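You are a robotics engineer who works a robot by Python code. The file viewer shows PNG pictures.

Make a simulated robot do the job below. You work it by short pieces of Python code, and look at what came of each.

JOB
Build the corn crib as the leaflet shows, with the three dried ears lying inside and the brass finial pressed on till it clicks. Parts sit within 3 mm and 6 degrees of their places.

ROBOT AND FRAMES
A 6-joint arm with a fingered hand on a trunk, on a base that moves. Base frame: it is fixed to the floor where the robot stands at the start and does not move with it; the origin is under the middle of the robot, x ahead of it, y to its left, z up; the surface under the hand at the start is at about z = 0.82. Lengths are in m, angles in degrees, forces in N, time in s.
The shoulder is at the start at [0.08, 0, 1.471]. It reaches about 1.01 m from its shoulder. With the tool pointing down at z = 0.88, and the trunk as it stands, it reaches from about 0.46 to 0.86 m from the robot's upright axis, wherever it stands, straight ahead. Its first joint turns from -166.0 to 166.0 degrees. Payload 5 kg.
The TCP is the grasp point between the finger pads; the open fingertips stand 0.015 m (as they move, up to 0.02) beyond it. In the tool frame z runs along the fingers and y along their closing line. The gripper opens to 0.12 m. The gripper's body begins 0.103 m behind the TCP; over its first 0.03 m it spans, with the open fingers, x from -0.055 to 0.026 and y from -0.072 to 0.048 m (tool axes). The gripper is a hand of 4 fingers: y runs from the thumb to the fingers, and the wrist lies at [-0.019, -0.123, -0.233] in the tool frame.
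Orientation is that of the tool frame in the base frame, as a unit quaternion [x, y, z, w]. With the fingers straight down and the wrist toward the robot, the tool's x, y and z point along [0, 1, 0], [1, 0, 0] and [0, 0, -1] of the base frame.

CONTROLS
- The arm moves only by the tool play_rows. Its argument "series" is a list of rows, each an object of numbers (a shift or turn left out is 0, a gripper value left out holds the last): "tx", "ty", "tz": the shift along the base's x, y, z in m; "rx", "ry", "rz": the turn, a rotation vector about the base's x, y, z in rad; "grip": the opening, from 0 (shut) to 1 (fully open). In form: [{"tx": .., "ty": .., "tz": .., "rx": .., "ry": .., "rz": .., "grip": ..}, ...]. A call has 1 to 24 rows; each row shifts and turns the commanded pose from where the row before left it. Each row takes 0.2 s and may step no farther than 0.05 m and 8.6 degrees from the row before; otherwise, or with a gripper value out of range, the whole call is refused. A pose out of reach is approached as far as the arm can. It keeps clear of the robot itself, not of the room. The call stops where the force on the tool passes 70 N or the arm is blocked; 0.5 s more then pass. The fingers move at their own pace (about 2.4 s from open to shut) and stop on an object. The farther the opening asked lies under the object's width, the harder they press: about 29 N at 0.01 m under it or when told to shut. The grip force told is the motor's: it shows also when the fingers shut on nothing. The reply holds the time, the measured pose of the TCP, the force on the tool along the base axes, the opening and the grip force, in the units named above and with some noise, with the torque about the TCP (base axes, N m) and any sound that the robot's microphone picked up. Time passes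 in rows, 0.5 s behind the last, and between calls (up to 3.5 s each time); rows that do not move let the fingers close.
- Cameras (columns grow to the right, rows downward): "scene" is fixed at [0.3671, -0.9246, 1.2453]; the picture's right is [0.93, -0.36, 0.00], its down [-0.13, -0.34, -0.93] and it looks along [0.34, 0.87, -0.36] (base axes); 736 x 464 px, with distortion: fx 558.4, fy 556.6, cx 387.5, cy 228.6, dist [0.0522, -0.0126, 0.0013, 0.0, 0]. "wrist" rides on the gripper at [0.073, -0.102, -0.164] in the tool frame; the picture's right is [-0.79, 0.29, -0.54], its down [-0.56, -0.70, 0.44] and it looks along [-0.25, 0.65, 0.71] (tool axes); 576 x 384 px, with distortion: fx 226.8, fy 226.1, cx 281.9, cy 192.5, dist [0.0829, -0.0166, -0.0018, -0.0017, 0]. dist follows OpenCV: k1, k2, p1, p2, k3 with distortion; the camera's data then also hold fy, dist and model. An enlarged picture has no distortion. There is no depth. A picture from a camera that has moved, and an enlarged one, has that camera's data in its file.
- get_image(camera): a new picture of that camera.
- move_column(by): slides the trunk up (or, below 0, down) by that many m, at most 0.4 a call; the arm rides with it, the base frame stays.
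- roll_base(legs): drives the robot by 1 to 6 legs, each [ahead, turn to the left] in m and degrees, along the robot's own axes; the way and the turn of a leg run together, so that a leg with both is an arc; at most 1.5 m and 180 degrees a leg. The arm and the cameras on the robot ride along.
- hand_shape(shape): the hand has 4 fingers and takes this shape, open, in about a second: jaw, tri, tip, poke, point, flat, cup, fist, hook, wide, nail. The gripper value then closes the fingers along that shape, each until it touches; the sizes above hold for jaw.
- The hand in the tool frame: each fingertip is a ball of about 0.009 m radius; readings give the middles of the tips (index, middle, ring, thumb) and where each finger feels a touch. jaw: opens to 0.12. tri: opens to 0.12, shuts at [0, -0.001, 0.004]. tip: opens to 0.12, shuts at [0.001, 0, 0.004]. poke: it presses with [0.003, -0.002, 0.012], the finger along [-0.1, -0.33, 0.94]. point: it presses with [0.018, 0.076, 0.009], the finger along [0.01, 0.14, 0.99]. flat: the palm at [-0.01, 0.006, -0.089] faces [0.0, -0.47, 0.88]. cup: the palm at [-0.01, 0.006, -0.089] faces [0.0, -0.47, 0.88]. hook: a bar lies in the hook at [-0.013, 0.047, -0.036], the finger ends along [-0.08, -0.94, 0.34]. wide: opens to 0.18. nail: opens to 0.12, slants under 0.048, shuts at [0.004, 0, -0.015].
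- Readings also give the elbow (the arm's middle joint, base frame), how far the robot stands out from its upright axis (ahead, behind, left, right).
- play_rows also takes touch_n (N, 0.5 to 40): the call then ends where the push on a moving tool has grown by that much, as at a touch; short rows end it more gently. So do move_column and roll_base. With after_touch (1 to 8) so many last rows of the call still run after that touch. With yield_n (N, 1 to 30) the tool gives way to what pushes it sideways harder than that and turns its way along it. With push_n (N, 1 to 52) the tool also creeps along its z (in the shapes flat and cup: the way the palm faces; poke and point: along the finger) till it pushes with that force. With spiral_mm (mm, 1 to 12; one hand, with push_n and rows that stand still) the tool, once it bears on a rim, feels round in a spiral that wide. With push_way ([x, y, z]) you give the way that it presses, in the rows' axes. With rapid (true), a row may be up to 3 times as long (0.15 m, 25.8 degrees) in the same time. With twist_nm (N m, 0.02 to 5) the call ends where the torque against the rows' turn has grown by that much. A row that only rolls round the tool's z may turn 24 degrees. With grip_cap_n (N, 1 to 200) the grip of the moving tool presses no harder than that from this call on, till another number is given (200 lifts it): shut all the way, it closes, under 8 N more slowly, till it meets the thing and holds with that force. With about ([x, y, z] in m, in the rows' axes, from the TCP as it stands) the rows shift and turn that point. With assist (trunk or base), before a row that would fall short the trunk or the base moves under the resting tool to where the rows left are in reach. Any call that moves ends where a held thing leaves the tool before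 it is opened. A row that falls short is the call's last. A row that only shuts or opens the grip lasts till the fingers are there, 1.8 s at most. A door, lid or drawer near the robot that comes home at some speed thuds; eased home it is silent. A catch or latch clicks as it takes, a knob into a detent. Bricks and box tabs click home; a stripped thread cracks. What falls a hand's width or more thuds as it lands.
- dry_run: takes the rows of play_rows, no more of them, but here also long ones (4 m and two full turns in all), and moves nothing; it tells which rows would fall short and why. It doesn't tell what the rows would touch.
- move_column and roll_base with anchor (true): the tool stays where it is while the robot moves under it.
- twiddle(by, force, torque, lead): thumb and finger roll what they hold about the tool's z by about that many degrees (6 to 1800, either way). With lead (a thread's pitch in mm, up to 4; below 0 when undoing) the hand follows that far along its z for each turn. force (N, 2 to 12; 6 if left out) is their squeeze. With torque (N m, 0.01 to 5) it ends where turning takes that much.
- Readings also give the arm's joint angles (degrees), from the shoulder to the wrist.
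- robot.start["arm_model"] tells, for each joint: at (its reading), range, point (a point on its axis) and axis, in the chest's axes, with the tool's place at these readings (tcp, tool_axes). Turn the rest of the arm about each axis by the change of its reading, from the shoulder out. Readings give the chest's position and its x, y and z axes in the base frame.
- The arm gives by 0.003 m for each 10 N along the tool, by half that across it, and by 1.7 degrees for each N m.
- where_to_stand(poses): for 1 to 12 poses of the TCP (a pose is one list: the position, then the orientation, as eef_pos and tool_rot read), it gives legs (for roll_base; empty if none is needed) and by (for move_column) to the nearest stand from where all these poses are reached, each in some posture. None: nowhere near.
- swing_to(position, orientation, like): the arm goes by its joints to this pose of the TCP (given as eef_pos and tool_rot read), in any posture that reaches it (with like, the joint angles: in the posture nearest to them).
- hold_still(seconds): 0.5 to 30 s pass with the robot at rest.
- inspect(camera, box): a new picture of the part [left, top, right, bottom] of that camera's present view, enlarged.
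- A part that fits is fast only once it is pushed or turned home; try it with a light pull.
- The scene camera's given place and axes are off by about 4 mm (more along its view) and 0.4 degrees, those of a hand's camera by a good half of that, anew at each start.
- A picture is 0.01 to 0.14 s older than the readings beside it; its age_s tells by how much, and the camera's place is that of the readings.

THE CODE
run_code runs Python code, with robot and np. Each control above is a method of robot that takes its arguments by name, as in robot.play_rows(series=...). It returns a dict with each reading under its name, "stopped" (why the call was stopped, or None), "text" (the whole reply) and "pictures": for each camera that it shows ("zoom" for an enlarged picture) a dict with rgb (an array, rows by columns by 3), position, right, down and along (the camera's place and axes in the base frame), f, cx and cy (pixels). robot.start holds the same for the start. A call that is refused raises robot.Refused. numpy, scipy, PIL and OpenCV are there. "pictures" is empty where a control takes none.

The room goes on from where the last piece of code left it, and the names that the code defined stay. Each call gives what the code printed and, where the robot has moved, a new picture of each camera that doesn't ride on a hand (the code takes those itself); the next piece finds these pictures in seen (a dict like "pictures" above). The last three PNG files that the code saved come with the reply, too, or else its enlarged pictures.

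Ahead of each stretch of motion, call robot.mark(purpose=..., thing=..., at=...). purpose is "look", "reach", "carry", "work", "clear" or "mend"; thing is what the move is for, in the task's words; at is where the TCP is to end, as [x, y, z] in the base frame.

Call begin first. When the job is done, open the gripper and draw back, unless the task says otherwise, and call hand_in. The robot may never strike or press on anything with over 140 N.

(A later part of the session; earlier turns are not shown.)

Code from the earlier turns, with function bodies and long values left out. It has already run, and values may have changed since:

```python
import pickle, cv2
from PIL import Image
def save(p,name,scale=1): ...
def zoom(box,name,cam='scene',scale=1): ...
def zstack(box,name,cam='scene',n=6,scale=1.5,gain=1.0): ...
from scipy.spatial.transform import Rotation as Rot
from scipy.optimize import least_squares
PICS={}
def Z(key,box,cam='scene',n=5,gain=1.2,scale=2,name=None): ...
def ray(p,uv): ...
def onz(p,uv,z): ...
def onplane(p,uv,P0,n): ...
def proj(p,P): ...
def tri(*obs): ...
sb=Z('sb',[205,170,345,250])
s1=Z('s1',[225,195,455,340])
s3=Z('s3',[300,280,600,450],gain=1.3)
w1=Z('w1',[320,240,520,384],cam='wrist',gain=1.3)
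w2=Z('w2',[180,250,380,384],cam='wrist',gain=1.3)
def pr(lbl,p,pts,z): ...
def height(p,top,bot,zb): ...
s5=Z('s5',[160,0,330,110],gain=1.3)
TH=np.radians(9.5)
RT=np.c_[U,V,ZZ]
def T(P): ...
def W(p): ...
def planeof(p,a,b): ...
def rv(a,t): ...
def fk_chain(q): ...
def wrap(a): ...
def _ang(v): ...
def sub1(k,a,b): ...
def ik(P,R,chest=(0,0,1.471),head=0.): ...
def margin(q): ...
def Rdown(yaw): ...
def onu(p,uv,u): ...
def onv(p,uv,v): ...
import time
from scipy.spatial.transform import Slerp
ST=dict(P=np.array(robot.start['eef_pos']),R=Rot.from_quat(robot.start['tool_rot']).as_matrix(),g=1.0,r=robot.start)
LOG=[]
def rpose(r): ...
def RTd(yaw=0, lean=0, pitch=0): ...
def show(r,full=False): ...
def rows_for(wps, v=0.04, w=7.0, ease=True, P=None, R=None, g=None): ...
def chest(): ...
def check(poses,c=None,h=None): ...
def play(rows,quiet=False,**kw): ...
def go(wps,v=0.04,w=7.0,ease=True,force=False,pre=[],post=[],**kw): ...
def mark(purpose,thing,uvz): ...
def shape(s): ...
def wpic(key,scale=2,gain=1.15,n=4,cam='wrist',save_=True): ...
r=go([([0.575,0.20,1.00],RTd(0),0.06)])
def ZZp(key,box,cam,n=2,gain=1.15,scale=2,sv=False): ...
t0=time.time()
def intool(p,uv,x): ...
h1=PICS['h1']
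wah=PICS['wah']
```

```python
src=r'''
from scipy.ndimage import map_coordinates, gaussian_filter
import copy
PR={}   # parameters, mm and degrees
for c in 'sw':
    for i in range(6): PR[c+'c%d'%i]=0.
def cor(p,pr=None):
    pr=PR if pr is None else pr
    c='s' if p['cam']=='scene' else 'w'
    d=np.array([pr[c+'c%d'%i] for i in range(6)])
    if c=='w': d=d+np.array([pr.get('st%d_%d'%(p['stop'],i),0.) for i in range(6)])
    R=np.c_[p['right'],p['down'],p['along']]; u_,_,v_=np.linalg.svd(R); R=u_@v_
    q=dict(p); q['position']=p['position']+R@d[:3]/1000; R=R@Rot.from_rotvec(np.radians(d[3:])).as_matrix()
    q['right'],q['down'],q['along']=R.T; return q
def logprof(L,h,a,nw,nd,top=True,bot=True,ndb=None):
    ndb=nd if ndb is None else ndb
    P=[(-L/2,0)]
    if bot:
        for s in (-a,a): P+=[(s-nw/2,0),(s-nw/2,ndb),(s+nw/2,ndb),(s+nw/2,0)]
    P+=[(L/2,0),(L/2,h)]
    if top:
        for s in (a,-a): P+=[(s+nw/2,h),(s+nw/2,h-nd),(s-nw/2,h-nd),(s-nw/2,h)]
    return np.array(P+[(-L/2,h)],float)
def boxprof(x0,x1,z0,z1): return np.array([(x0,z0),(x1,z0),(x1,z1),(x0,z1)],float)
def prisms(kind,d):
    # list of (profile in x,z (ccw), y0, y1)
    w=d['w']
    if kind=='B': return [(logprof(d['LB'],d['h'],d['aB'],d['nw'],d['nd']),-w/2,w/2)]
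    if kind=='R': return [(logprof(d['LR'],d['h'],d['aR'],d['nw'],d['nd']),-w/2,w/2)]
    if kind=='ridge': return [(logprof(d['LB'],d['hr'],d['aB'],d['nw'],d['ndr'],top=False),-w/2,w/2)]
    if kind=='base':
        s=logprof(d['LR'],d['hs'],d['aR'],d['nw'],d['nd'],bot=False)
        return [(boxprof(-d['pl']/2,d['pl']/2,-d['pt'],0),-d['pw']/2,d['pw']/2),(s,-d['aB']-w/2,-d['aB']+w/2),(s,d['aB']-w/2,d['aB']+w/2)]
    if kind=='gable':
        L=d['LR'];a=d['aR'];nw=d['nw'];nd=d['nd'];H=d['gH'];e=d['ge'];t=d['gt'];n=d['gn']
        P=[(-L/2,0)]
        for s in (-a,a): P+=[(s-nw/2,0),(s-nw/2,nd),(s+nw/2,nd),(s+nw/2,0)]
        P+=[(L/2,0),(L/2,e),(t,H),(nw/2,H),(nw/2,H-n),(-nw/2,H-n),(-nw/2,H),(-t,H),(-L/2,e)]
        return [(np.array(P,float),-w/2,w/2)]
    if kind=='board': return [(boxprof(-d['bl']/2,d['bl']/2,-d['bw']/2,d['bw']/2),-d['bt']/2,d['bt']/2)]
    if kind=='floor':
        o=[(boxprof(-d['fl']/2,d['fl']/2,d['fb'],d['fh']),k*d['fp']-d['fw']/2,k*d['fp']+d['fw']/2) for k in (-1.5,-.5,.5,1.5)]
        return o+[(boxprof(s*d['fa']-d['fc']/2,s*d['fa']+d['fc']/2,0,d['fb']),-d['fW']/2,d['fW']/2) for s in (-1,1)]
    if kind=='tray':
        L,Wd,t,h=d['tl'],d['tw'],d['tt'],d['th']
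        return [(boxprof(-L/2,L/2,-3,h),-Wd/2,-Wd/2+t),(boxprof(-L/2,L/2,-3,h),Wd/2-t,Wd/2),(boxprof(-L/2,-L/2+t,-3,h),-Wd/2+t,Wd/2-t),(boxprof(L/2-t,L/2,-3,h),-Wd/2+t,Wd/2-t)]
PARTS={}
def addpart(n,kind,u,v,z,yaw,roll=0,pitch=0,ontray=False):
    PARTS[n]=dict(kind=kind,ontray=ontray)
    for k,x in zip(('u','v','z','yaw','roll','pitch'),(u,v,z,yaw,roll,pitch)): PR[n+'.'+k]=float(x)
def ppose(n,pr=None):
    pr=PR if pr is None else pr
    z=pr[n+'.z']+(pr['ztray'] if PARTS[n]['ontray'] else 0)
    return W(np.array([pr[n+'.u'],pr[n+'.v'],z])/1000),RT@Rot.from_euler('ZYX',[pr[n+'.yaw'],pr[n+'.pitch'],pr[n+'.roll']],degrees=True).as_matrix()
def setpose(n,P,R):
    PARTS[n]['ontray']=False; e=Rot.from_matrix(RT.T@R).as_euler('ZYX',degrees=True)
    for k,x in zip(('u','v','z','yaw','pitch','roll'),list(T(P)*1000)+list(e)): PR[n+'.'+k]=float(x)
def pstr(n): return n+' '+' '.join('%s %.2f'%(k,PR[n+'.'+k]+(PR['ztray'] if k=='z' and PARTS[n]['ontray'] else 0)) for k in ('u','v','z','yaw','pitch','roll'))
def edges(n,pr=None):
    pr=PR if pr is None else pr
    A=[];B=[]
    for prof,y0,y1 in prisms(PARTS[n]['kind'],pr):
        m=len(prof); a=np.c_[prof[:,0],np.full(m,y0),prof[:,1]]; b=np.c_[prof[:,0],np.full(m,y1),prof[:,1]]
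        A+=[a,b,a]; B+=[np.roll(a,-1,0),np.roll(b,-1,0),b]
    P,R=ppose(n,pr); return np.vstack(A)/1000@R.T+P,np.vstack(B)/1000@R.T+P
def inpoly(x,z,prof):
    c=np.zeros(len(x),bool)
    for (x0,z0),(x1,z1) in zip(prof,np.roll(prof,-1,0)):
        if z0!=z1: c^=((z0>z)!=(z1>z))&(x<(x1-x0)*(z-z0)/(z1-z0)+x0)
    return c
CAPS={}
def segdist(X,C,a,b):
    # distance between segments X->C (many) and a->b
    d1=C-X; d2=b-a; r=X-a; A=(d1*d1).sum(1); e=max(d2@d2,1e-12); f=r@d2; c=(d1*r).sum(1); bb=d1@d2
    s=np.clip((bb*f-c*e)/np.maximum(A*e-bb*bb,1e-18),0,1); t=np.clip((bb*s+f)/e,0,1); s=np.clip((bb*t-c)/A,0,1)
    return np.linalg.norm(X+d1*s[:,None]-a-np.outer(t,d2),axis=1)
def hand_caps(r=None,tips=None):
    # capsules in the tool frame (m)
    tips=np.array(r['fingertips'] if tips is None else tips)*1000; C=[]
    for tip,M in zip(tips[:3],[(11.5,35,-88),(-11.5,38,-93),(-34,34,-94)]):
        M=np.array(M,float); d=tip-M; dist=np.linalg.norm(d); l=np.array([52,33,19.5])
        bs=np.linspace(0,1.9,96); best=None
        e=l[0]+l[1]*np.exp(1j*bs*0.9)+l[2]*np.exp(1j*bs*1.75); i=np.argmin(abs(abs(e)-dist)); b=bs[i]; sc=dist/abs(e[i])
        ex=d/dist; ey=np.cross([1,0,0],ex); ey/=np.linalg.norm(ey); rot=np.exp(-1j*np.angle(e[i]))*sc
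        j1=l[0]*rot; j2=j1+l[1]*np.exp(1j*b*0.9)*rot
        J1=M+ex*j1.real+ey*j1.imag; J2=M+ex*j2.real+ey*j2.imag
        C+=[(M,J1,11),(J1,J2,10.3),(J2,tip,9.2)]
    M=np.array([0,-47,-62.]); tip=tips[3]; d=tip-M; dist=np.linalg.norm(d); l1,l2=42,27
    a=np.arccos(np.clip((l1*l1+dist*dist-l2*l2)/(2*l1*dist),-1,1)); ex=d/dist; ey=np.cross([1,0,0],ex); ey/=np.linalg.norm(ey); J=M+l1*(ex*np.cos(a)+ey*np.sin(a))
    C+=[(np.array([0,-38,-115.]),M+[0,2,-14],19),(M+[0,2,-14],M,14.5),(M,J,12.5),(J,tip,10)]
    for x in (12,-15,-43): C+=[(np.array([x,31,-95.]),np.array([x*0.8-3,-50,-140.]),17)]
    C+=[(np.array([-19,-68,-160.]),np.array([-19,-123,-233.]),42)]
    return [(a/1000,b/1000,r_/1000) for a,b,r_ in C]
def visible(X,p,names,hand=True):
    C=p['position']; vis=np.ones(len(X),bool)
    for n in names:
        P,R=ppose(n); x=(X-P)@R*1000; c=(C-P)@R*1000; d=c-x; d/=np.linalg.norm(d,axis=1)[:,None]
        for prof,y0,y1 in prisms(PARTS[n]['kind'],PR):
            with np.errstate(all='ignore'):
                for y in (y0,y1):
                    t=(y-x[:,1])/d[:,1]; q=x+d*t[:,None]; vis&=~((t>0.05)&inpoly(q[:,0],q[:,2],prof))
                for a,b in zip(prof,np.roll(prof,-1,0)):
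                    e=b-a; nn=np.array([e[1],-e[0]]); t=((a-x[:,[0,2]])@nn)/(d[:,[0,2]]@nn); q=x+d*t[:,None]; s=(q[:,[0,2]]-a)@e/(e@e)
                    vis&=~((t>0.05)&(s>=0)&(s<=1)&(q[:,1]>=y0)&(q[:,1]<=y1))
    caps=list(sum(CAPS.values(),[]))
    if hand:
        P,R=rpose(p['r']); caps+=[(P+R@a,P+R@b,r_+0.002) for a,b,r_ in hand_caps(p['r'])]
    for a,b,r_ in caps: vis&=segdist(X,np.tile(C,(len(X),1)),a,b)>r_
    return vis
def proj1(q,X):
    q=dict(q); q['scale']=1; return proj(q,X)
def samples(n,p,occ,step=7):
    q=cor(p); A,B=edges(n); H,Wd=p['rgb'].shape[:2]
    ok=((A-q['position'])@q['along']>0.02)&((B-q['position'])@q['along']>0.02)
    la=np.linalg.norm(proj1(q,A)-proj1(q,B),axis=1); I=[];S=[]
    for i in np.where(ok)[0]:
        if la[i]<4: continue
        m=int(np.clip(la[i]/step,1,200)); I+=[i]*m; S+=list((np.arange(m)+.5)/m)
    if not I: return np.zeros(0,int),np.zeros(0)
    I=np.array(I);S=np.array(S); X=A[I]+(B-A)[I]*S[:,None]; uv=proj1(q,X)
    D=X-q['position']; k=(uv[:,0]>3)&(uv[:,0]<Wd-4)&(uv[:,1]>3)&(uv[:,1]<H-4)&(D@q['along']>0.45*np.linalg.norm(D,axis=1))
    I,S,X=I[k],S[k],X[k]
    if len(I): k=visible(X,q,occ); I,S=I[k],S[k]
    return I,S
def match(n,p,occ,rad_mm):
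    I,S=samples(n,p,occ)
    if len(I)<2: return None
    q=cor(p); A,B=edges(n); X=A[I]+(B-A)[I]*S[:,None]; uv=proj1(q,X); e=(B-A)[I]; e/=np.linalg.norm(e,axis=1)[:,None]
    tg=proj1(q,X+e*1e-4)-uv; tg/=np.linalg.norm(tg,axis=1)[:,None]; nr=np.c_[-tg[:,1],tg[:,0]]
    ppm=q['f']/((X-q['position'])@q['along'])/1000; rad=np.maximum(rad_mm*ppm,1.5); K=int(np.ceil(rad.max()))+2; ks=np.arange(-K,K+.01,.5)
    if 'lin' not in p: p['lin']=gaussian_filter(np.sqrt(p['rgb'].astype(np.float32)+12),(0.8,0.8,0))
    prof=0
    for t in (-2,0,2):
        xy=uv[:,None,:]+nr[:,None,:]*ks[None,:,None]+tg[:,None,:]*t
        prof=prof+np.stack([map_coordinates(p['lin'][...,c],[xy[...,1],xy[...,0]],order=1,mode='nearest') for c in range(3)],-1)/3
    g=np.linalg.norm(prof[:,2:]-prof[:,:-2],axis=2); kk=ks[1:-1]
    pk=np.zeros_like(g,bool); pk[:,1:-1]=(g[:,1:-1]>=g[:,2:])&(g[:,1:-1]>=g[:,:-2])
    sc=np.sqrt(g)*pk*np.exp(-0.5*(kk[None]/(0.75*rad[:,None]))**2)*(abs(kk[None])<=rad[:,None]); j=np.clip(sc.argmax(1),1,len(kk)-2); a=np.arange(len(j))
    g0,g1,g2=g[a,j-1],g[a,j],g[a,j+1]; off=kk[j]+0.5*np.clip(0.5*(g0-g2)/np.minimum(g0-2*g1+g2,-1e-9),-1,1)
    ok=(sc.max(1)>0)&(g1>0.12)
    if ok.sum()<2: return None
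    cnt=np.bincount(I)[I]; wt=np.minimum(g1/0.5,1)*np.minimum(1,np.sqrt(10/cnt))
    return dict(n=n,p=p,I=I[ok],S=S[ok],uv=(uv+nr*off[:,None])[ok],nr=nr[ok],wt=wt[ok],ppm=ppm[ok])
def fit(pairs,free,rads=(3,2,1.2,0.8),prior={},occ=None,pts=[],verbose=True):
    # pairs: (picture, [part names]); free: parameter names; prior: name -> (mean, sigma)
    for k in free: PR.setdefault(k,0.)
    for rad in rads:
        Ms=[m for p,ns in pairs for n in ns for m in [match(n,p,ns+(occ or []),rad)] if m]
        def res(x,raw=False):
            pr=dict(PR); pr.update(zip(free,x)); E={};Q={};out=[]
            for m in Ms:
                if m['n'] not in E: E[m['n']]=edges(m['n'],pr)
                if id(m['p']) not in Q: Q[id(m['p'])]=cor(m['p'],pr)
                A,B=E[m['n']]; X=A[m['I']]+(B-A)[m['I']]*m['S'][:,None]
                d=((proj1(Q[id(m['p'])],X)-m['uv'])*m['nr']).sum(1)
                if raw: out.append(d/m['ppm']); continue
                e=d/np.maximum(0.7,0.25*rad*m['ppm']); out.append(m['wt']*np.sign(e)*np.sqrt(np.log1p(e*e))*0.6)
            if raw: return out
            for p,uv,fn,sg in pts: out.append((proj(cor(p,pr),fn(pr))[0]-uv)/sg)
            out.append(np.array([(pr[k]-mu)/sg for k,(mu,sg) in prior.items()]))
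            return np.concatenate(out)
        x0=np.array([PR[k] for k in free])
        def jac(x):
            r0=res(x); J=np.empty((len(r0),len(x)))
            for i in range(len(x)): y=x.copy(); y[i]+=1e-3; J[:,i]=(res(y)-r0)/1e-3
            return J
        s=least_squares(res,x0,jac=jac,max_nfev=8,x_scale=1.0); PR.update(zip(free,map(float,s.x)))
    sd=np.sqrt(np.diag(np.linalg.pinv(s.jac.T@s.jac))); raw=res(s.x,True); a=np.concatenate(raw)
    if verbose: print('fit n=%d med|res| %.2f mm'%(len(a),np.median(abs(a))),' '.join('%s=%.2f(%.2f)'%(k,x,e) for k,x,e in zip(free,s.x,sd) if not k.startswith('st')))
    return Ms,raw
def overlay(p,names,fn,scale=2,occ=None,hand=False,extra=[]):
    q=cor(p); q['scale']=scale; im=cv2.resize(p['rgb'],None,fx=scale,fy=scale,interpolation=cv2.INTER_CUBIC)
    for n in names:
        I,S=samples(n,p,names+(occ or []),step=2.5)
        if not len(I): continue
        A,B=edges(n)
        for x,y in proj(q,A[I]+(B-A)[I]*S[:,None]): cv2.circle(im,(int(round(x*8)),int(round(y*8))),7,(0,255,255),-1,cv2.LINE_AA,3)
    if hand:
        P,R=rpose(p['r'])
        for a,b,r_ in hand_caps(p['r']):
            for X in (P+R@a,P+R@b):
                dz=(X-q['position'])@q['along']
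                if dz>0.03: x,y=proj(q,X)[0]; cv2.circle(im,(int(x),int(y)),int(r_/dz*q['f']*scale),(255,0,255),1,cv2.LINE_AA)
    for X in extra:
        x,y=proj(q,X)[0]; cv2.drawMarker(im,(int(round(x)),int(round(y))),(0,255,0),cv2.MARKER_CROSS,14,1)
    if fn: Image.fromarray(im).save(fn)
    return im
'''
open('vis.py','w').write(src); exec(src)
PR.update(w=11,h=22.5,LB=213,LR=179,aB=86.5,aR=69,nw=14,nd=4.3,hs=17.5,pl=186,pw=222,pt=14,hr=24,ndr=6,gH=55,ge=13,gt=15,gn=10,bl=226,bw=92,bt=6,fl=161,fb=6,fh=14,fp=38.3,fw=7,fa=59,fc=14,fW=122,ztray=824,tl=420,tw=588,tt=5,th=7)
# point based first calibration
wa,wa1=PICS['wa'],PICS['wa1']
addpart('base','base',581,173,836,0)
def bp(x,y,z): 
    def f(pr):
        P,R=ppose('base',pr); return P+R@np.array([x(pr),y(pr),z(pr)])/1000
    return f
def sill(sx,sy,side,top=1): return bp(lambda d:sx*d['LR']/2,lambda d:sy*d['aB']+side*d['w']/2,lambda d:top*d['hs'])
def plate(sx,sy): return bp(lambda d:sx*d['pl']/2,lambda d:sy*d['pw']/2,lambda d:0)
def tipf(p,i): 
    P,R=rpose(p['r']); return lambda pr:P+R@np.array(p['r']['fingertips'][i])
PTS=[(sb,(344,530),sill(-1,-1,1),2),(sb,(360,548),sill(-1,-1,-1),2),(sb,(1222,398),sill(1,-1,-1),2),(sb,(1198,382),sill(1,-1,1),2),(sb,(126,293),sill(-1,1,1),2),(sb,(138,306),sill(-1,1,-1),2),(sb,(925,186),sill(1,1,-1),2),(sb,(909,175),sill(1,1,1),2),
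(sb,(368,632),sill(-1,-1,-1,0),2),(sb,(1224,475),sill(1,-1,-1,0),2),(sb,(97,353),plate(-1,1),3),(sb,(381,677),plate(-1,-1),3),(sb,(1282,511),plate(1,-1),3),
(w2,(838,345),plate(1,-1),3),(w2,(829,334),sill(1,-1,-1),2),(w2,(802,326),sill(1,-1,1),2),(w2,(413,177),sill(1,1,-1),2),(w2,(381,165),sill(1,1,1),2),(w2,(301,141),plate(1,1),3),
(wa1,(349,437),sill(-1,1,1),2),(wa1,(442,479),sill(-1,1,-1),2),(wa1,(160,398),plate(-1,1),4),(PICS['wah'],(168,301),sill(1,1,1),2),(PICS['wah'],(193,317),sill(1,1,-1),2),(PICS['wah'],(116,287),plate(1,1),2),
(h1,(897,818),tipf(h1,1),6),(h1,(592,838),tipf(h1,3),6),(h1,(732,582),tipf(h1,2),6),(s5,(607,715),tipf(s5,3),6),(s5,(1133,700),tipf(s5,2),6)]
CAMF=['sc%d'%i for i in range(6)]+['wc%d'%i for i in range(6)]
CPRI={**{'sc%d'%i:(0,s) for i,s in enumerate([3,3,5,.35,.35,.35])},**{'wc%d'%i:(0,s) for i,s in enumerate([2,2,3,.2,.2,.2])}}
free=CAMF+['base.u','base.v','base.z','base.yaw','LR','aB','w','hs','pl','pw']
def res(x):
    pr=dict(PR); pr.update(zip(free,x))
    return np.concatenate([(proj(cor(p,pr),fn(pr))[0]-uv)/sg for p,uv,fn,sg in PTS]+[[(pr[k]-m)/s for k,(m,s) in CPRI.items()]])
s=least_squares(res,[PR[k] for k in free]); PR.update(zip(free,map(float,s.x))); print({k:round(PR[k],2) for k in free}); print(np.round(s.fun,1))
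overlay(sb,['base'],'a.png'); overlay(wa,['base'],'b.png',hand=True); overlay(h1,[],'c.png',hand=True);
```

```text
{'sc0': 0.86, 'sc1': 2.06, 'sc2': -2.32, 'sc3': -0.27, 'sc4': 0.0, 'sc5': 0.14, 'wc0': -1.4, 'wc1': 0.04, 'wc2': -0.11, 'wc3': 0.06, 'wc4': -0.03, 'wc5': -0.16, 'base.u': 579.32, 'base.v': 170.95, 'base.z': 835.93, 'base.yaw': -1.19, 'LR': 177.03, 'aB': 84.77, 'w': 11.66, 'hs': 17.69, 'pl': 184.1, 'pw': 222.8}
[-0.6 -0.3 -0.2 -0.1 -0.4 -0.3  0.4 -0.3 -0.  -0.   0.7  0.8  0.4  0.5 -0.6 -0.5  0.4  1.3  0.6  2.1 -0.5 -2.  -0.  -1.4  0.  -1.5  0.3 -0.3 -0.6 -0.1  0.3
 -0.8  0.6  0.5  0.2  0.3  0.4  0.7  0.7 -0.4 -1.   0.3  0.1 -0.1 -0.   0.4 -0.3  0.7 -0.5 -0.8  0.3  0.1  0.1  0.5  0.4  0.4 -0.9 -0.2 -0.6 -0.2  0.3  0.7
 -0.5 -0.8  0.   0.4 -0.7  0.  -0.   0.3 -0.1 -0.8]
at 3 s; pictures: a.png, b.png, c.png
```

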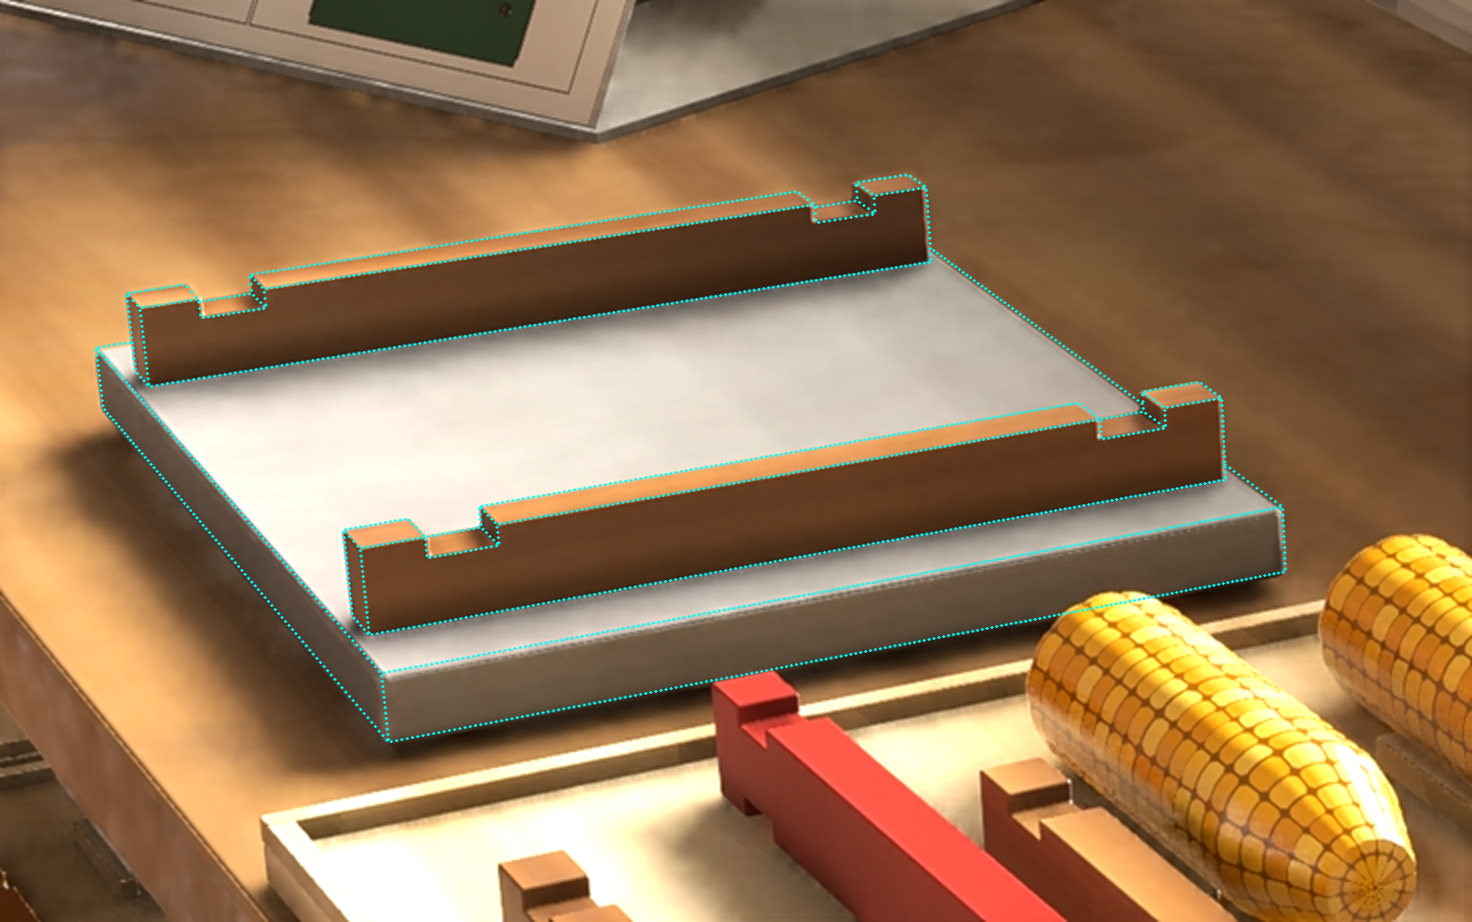

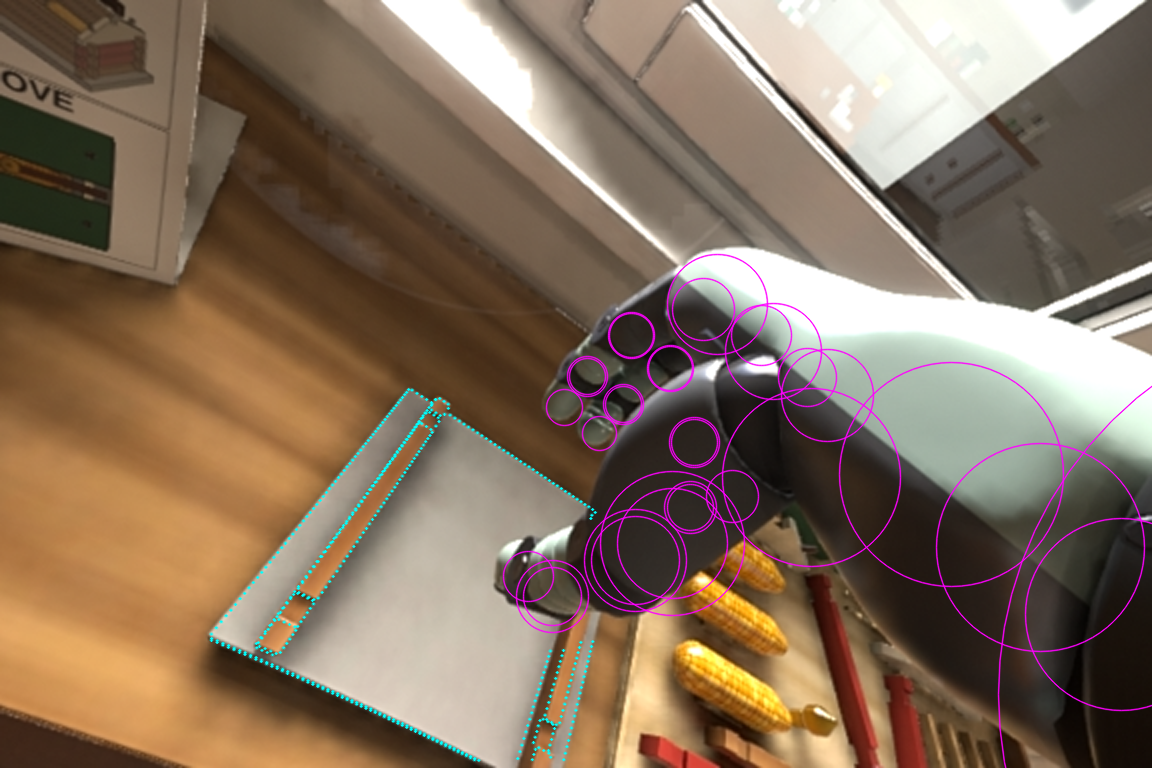

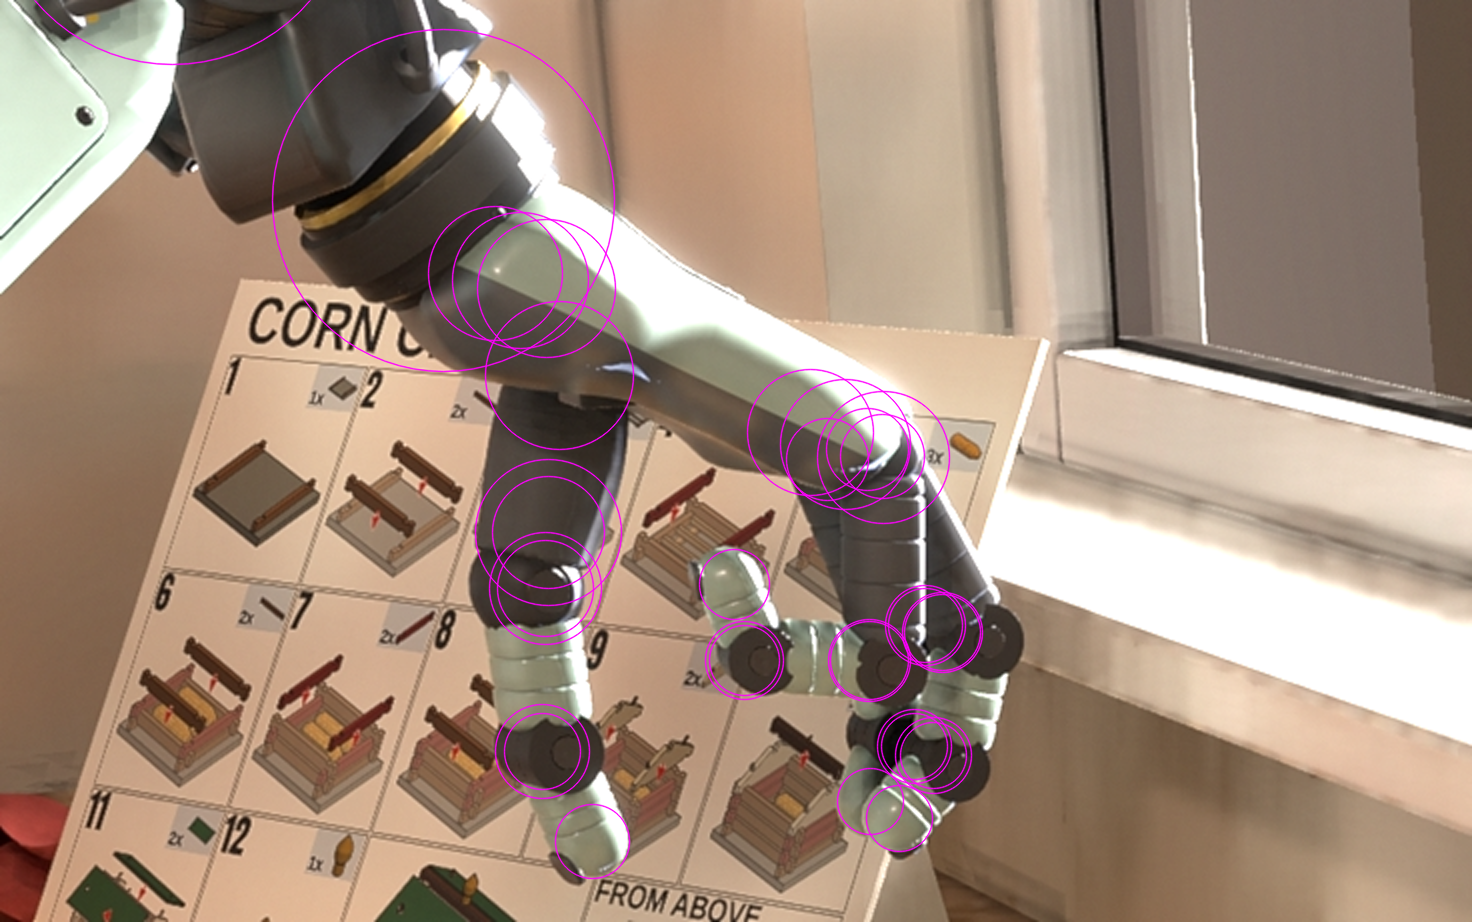

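```python
def initpart(n,kind,p,pts,h,longfirst=False):
    P=np.array([T(onz(cor(p),uv,(PR['ztray']+h)/1000)) for uv in pts])*1000; c=P.mean(0); _,_,vt=np.linalg.svd(P[:,:2]-c[:2]); a=np.degrees(np.arctan2(vt[0,1],vt[0,0])); a=(a+45)%180-45
    addpart(n,kind,c[0],c[1],0,a,ontray=True); print(pstr(n))
print(tri((cor(s1),(808,308)),(cor(w1),(566,674))),tri((cor(s1),(932,516)),(cor(w1),(664,751))))
PR['ztray']=825.; PR.update(LB=211,aR=68.3)
for lbl,p,pts in [('B1',s1,[(181,338),(221,330),(515,632),(469,643)]),('R1',s1,[(310,228),(347,221),(590,430),(552,439)]),('B2',s1,[(471,281),(508,274),(842,553),(803,564)]),
 ('R2',s1,[(897,501),(932,516),(1351,310),(1323,298)]),('R3',s1,[(791,665),(808,684),(1446,516),(1421,501)]),('R4',s3,[(107,226),(143,217),(468,552),(430,566)]),('B3',s3,[(705,523),(735,543),(1374,297),(1343,278)])]:
    initpart(lbl,lbl[0],p,pts,22)
initpart('ridge','ridge',s1,[(390,409),(430,400),(790,737),(746,748)],24)
initpart('floor','floor',s3,[(354,263),(763,98),(643,463),(1068,259)],13.5)
LOGS=['B1','R1','B2','R2','R3','R4','B3','ridge']
def xy(ns): return [n+'.'+k for n in ns for k in ('u','v','yaw')]
wa2,wa3,wa4=[PICS[k] for k in ('wa2','wa3','wa4')]
CAPS['ears']=[(W([u,-0.105,0.843]),W([u,-0.025,0.843]),0.019) for u in (0.601,0.661,0.721)]
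CAPS['finial']=[(W([0.609,-0.17,0.83]),W([0.609,-0.17,0.855]),0.013)]
pairs=[(sb,['base']),(w2,['base']),(wa1,['base']),(wa2,['base']),(wa3,['base']),(s1,LOGS),(s3,LOGS+['floor']),(w1,['R2','R3']),(wa4,['R2','R3','R1','B2'])]
TIPS=PTS[-5:]
t0=time.time()
fit(pairs,CAMF+xy(LOGS+['base','floor'])+['base.z','ztray','w','h','LB','LR','aB','aR','nw','nd','hs','pl','pw','hr','fl','fp','fh','fw'],rads=(3,2,1.2,0.8),prior=CPRI,pts=TIPS)
print(time.time()-t0)
overlay(s1,LOGS+['floor'],'a.png'); overlay(s3,LOGS+['floor'],'b.png'); overlay(wa4,LOGS+['floor'],'c.png');
```

```text
(array([ 0.6289, -0.0739,  0.8666]), [0.3, 0.3]) (array([ 0.6297, -0.17  ,  0.8473]), [1.0, 1.0])
B1 u 474.14 v -168.61 z 825.00 yaw 90.29 pitch 0.00 roll 0.00
R1 u 535.01 v -90.59 z 825.00 yaw 90.75 pitch 0.00 roll 0.00
B2 u 559.85 v -171.94 z 825.00 yaw 90.13 pitch 0.00 roll 0.00
R2 u 676.90 v -237.55 z 825.00 yaw 17.81 pitch 0.00 roll 0.00
R3 u 616.93 v -329.21 z 825.00 yaw -1.72 pitch 0.00 roll 0.00
R4 u 479.90 v -434.71 z 825.00 yaw 90.04 pitch 0.00 roll 0.00
B3 u 645.25 v -548.09 z 825.00 yaw -0.28 pitch 0.00 roll 0.00
ridge u 506.00 v -248.64 z 825.00 yaw 90.48 pitch 0.00 roll 0.00
floor u 617.96 v -436.26 z 825.00 yaw 6.73 pitch 0.00 roll 0.00
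fit n=3986 med|res| 0.13 mm sc0=-1.90(1.78) sc1=6.90(0.99) sc2=-8.52(1.97) sc3=-0.10(0.04) sc4=0.26(0.07) sc5=0.25(0.04) wc0=-3.26(1.13) wc1=-0.57(1.08) wc2=0.15(0.78) wc3=0.03(0.07) wc4=0.38(0.05) wc5=-0.14(0.06) B1.u=472.09(0.76) B1.v=-173.77(1.34) B1.yaw=89.71(0.11) R1.u=533.25(0.68) R1.v=-95.56(1.24) R1.yaw=90.43(0.12) B2.u=557.97(0.69) B2.v=-177.21(1.25) B2.yaw=89.63(0.11) R2.u=673.97(0.71) R2.v=-244.42(1.24) R2.yaw=17.79(0.14) R3.u=613.45(0.79) R3.v=-336.98(1.29) R3.yaw=-1.67(0.14) R4.u=475.94(0.95) R4.v=-441.12(1.41) R4.yaw=89.64(0.10) B3.u=640.34(1.00) B3.v=-555.68(1.42) B3.yaw=-0.15(0.12) ridge.u=503.23(0.79) ridge.v=-255.20(1.35) ridge.yaw=89.96(0.11) base.u=580.26(0.66) base.v=169.49(1.21) base.yaw=-1.53(0.08) floor.u=610.80(0.91) floor.v=-447.15(1.37) floor.yaw=6.92(0.14) base.z=835.57(0.75) ztray=826.02(0.78) w=11.66(0.05) h=21.62(0.09) LB=211.79(0.40) LR=177.09(0.27) aB=85.94(0.11) aR=68.68(0.11) nw=13.68(0.10) nd=4.02(0.07) hs=17.71(0.10) pl=183.70(0.26) pw=225.85(0.32) hr=23.84(0.23) fl=156.74(0.54) fp=38.30(0.11) fh=16.16(0.19) fw=8.02(0.24)
19.46534824371338
at 3 s; pictures: a.png, b.png, c.png
```

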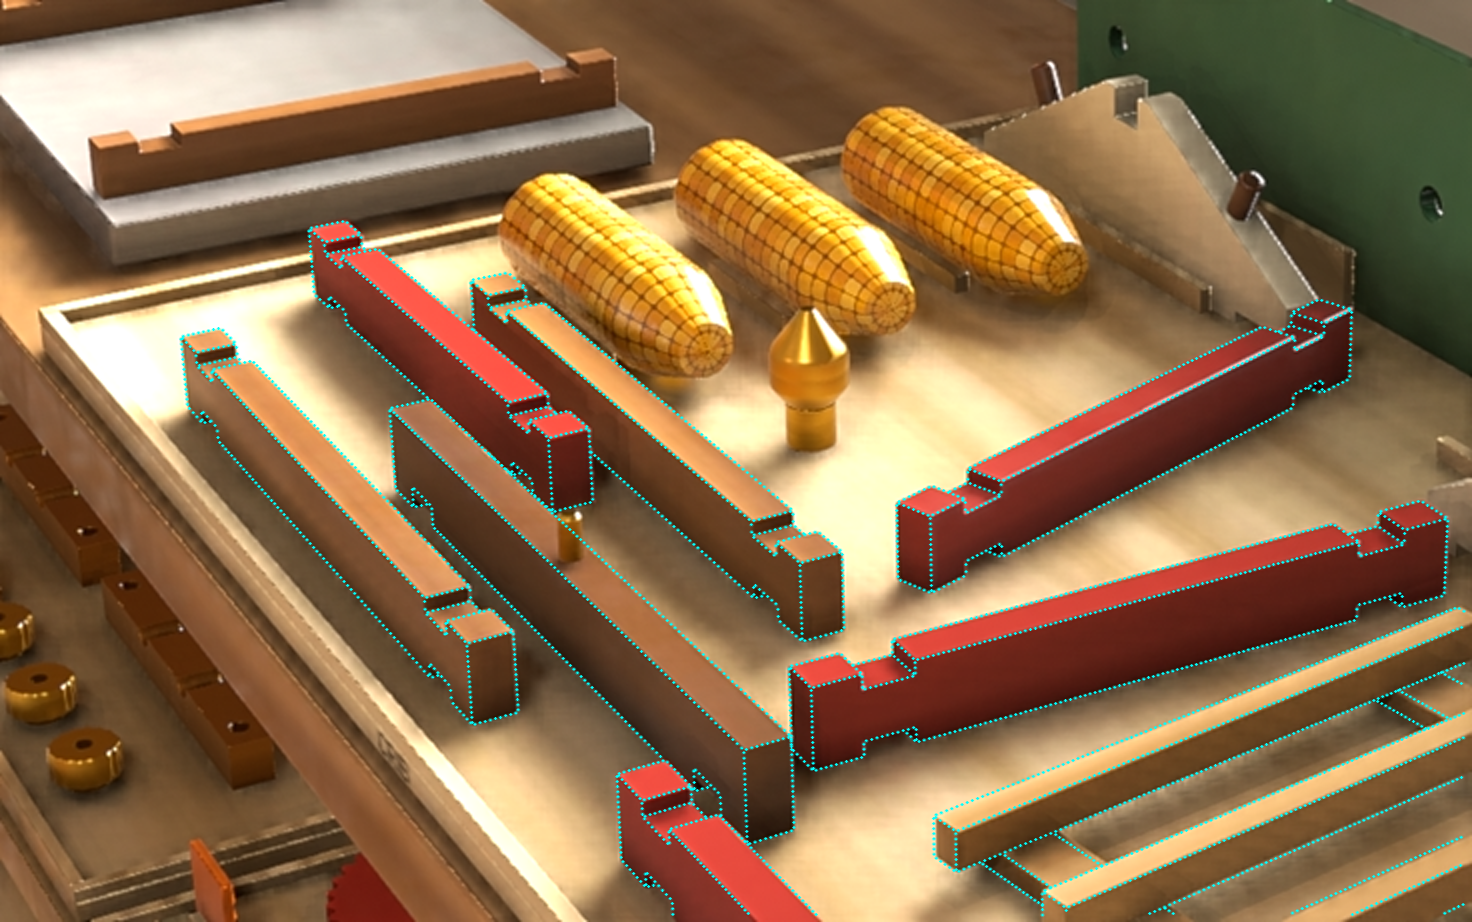

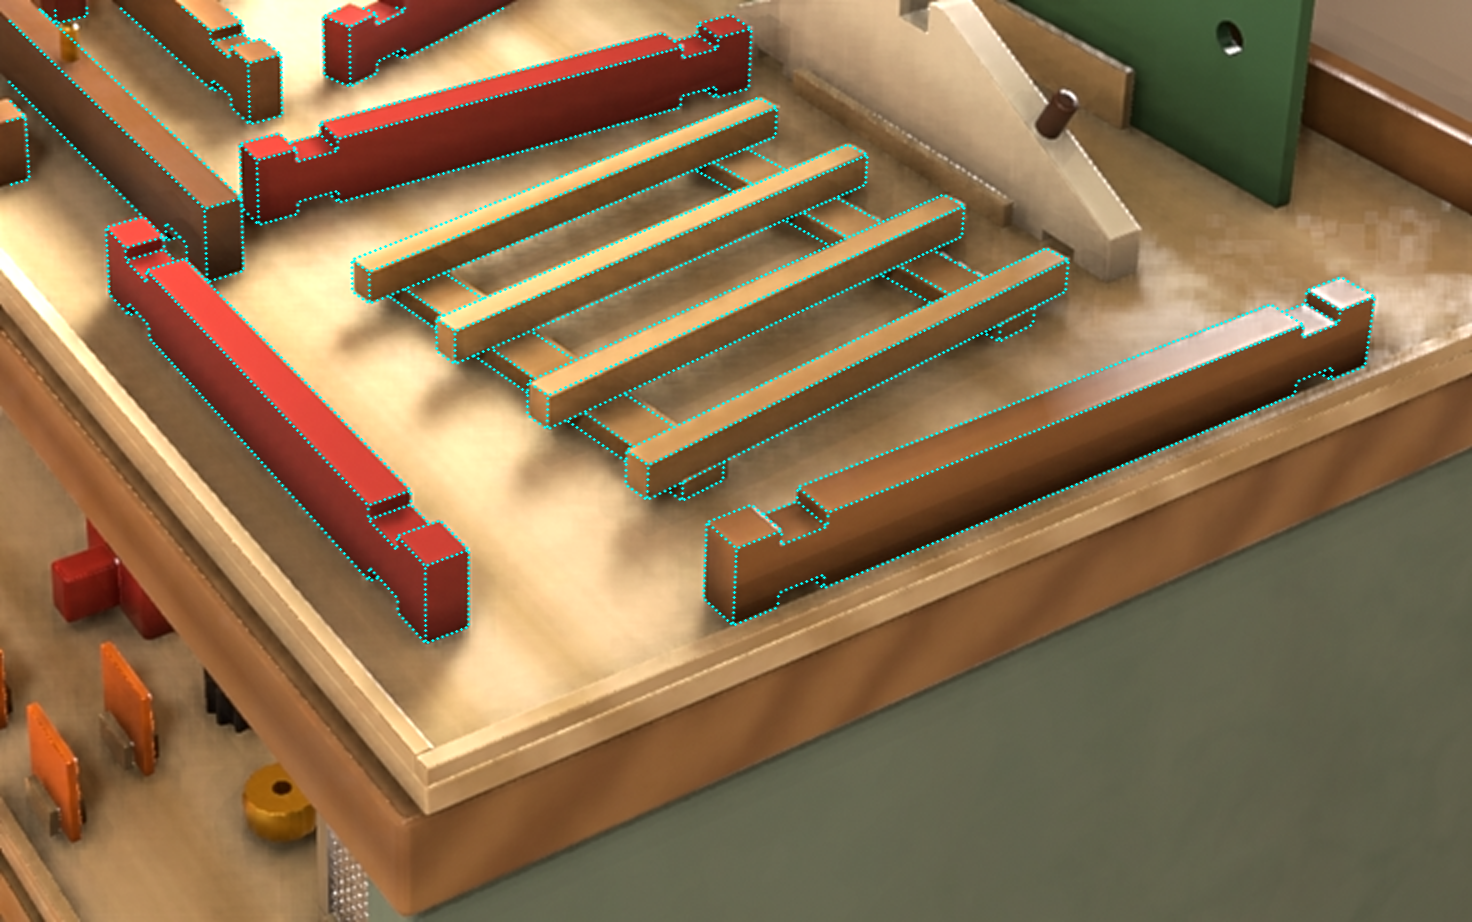

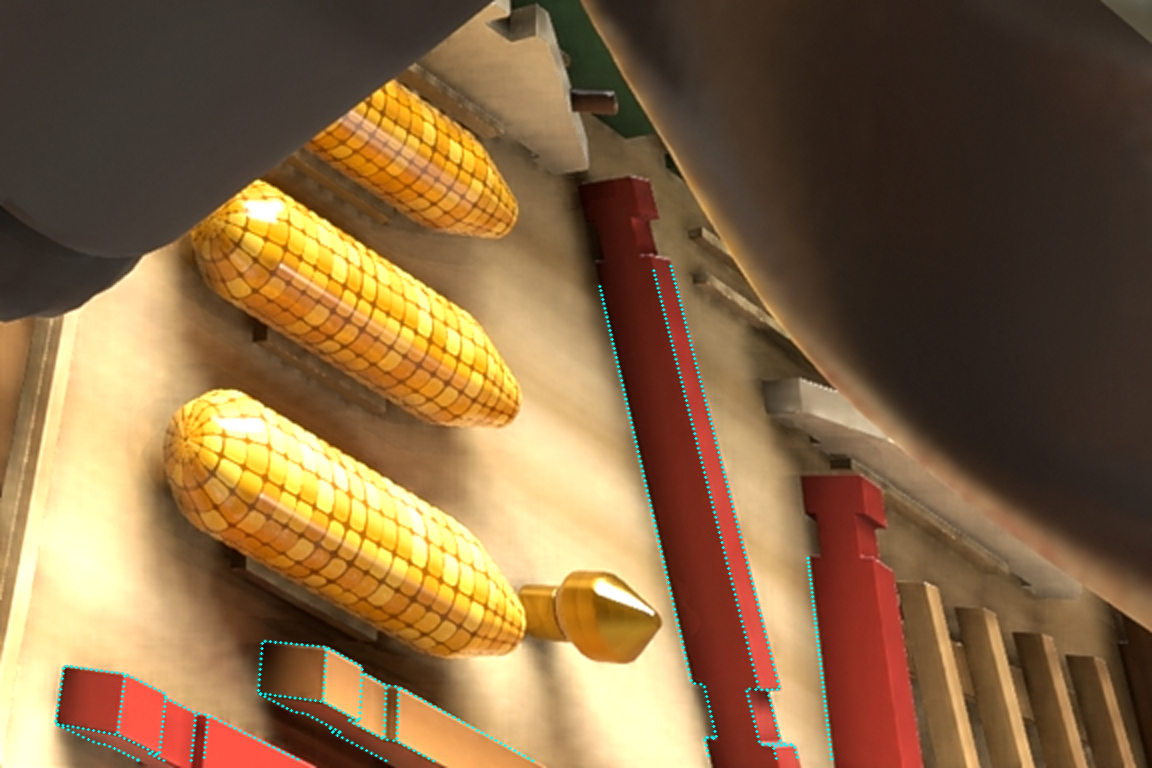

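```python
src=src.replace("caps+=[(P+R@a,P+R@b,r_+0.002) for a,b,r_ in hand_caps(p['r'])]","caps+=[(P+R@a,P+R@b,min(r_,0.027)+0.002) for a,b,r_ in hand_caps(p['r'])]")
import re
def reload_fn(name):
    m=re.search(r'^def %s\(.*?(?=^\S)'%name,src+'\nx',re.S|re.M); exec(m.group(0),globals())
reload_fn('visible')
def WP(key,**k):
    p=wpic(key,**k); p.update(cam=k.get('cam','wrist'),stop=len(LOG),r=ST['r']); return p
r=go([([0.56,-0.10,0.935],None,0.034),([0.558,-0.215,0.895],None,0.026)])
print(r['fingertips'])
WP('wb'); ZZp('h2',[270,120,420,270],'scene',sv=True,gain=1.4);
```

```text
t 5.7 uvz [ 0.5598 -0.2156  0.8958] err [ 1.8 -0.6  0.8] [0.42 0.21 0.16] F [-0.2  0.1  0. ] M [0. 0. 0.] w 0.0263 gf 0.0 
[[0.0106, 0.021, 0.0054], [-0.0112, 0.0235, 0.0043], [-0.0333, -0.0078, -0.0645], [-0.0004, -0.0218, 0.0027]]
at 6 s; pictures: scene, wb.png, h2.png
```

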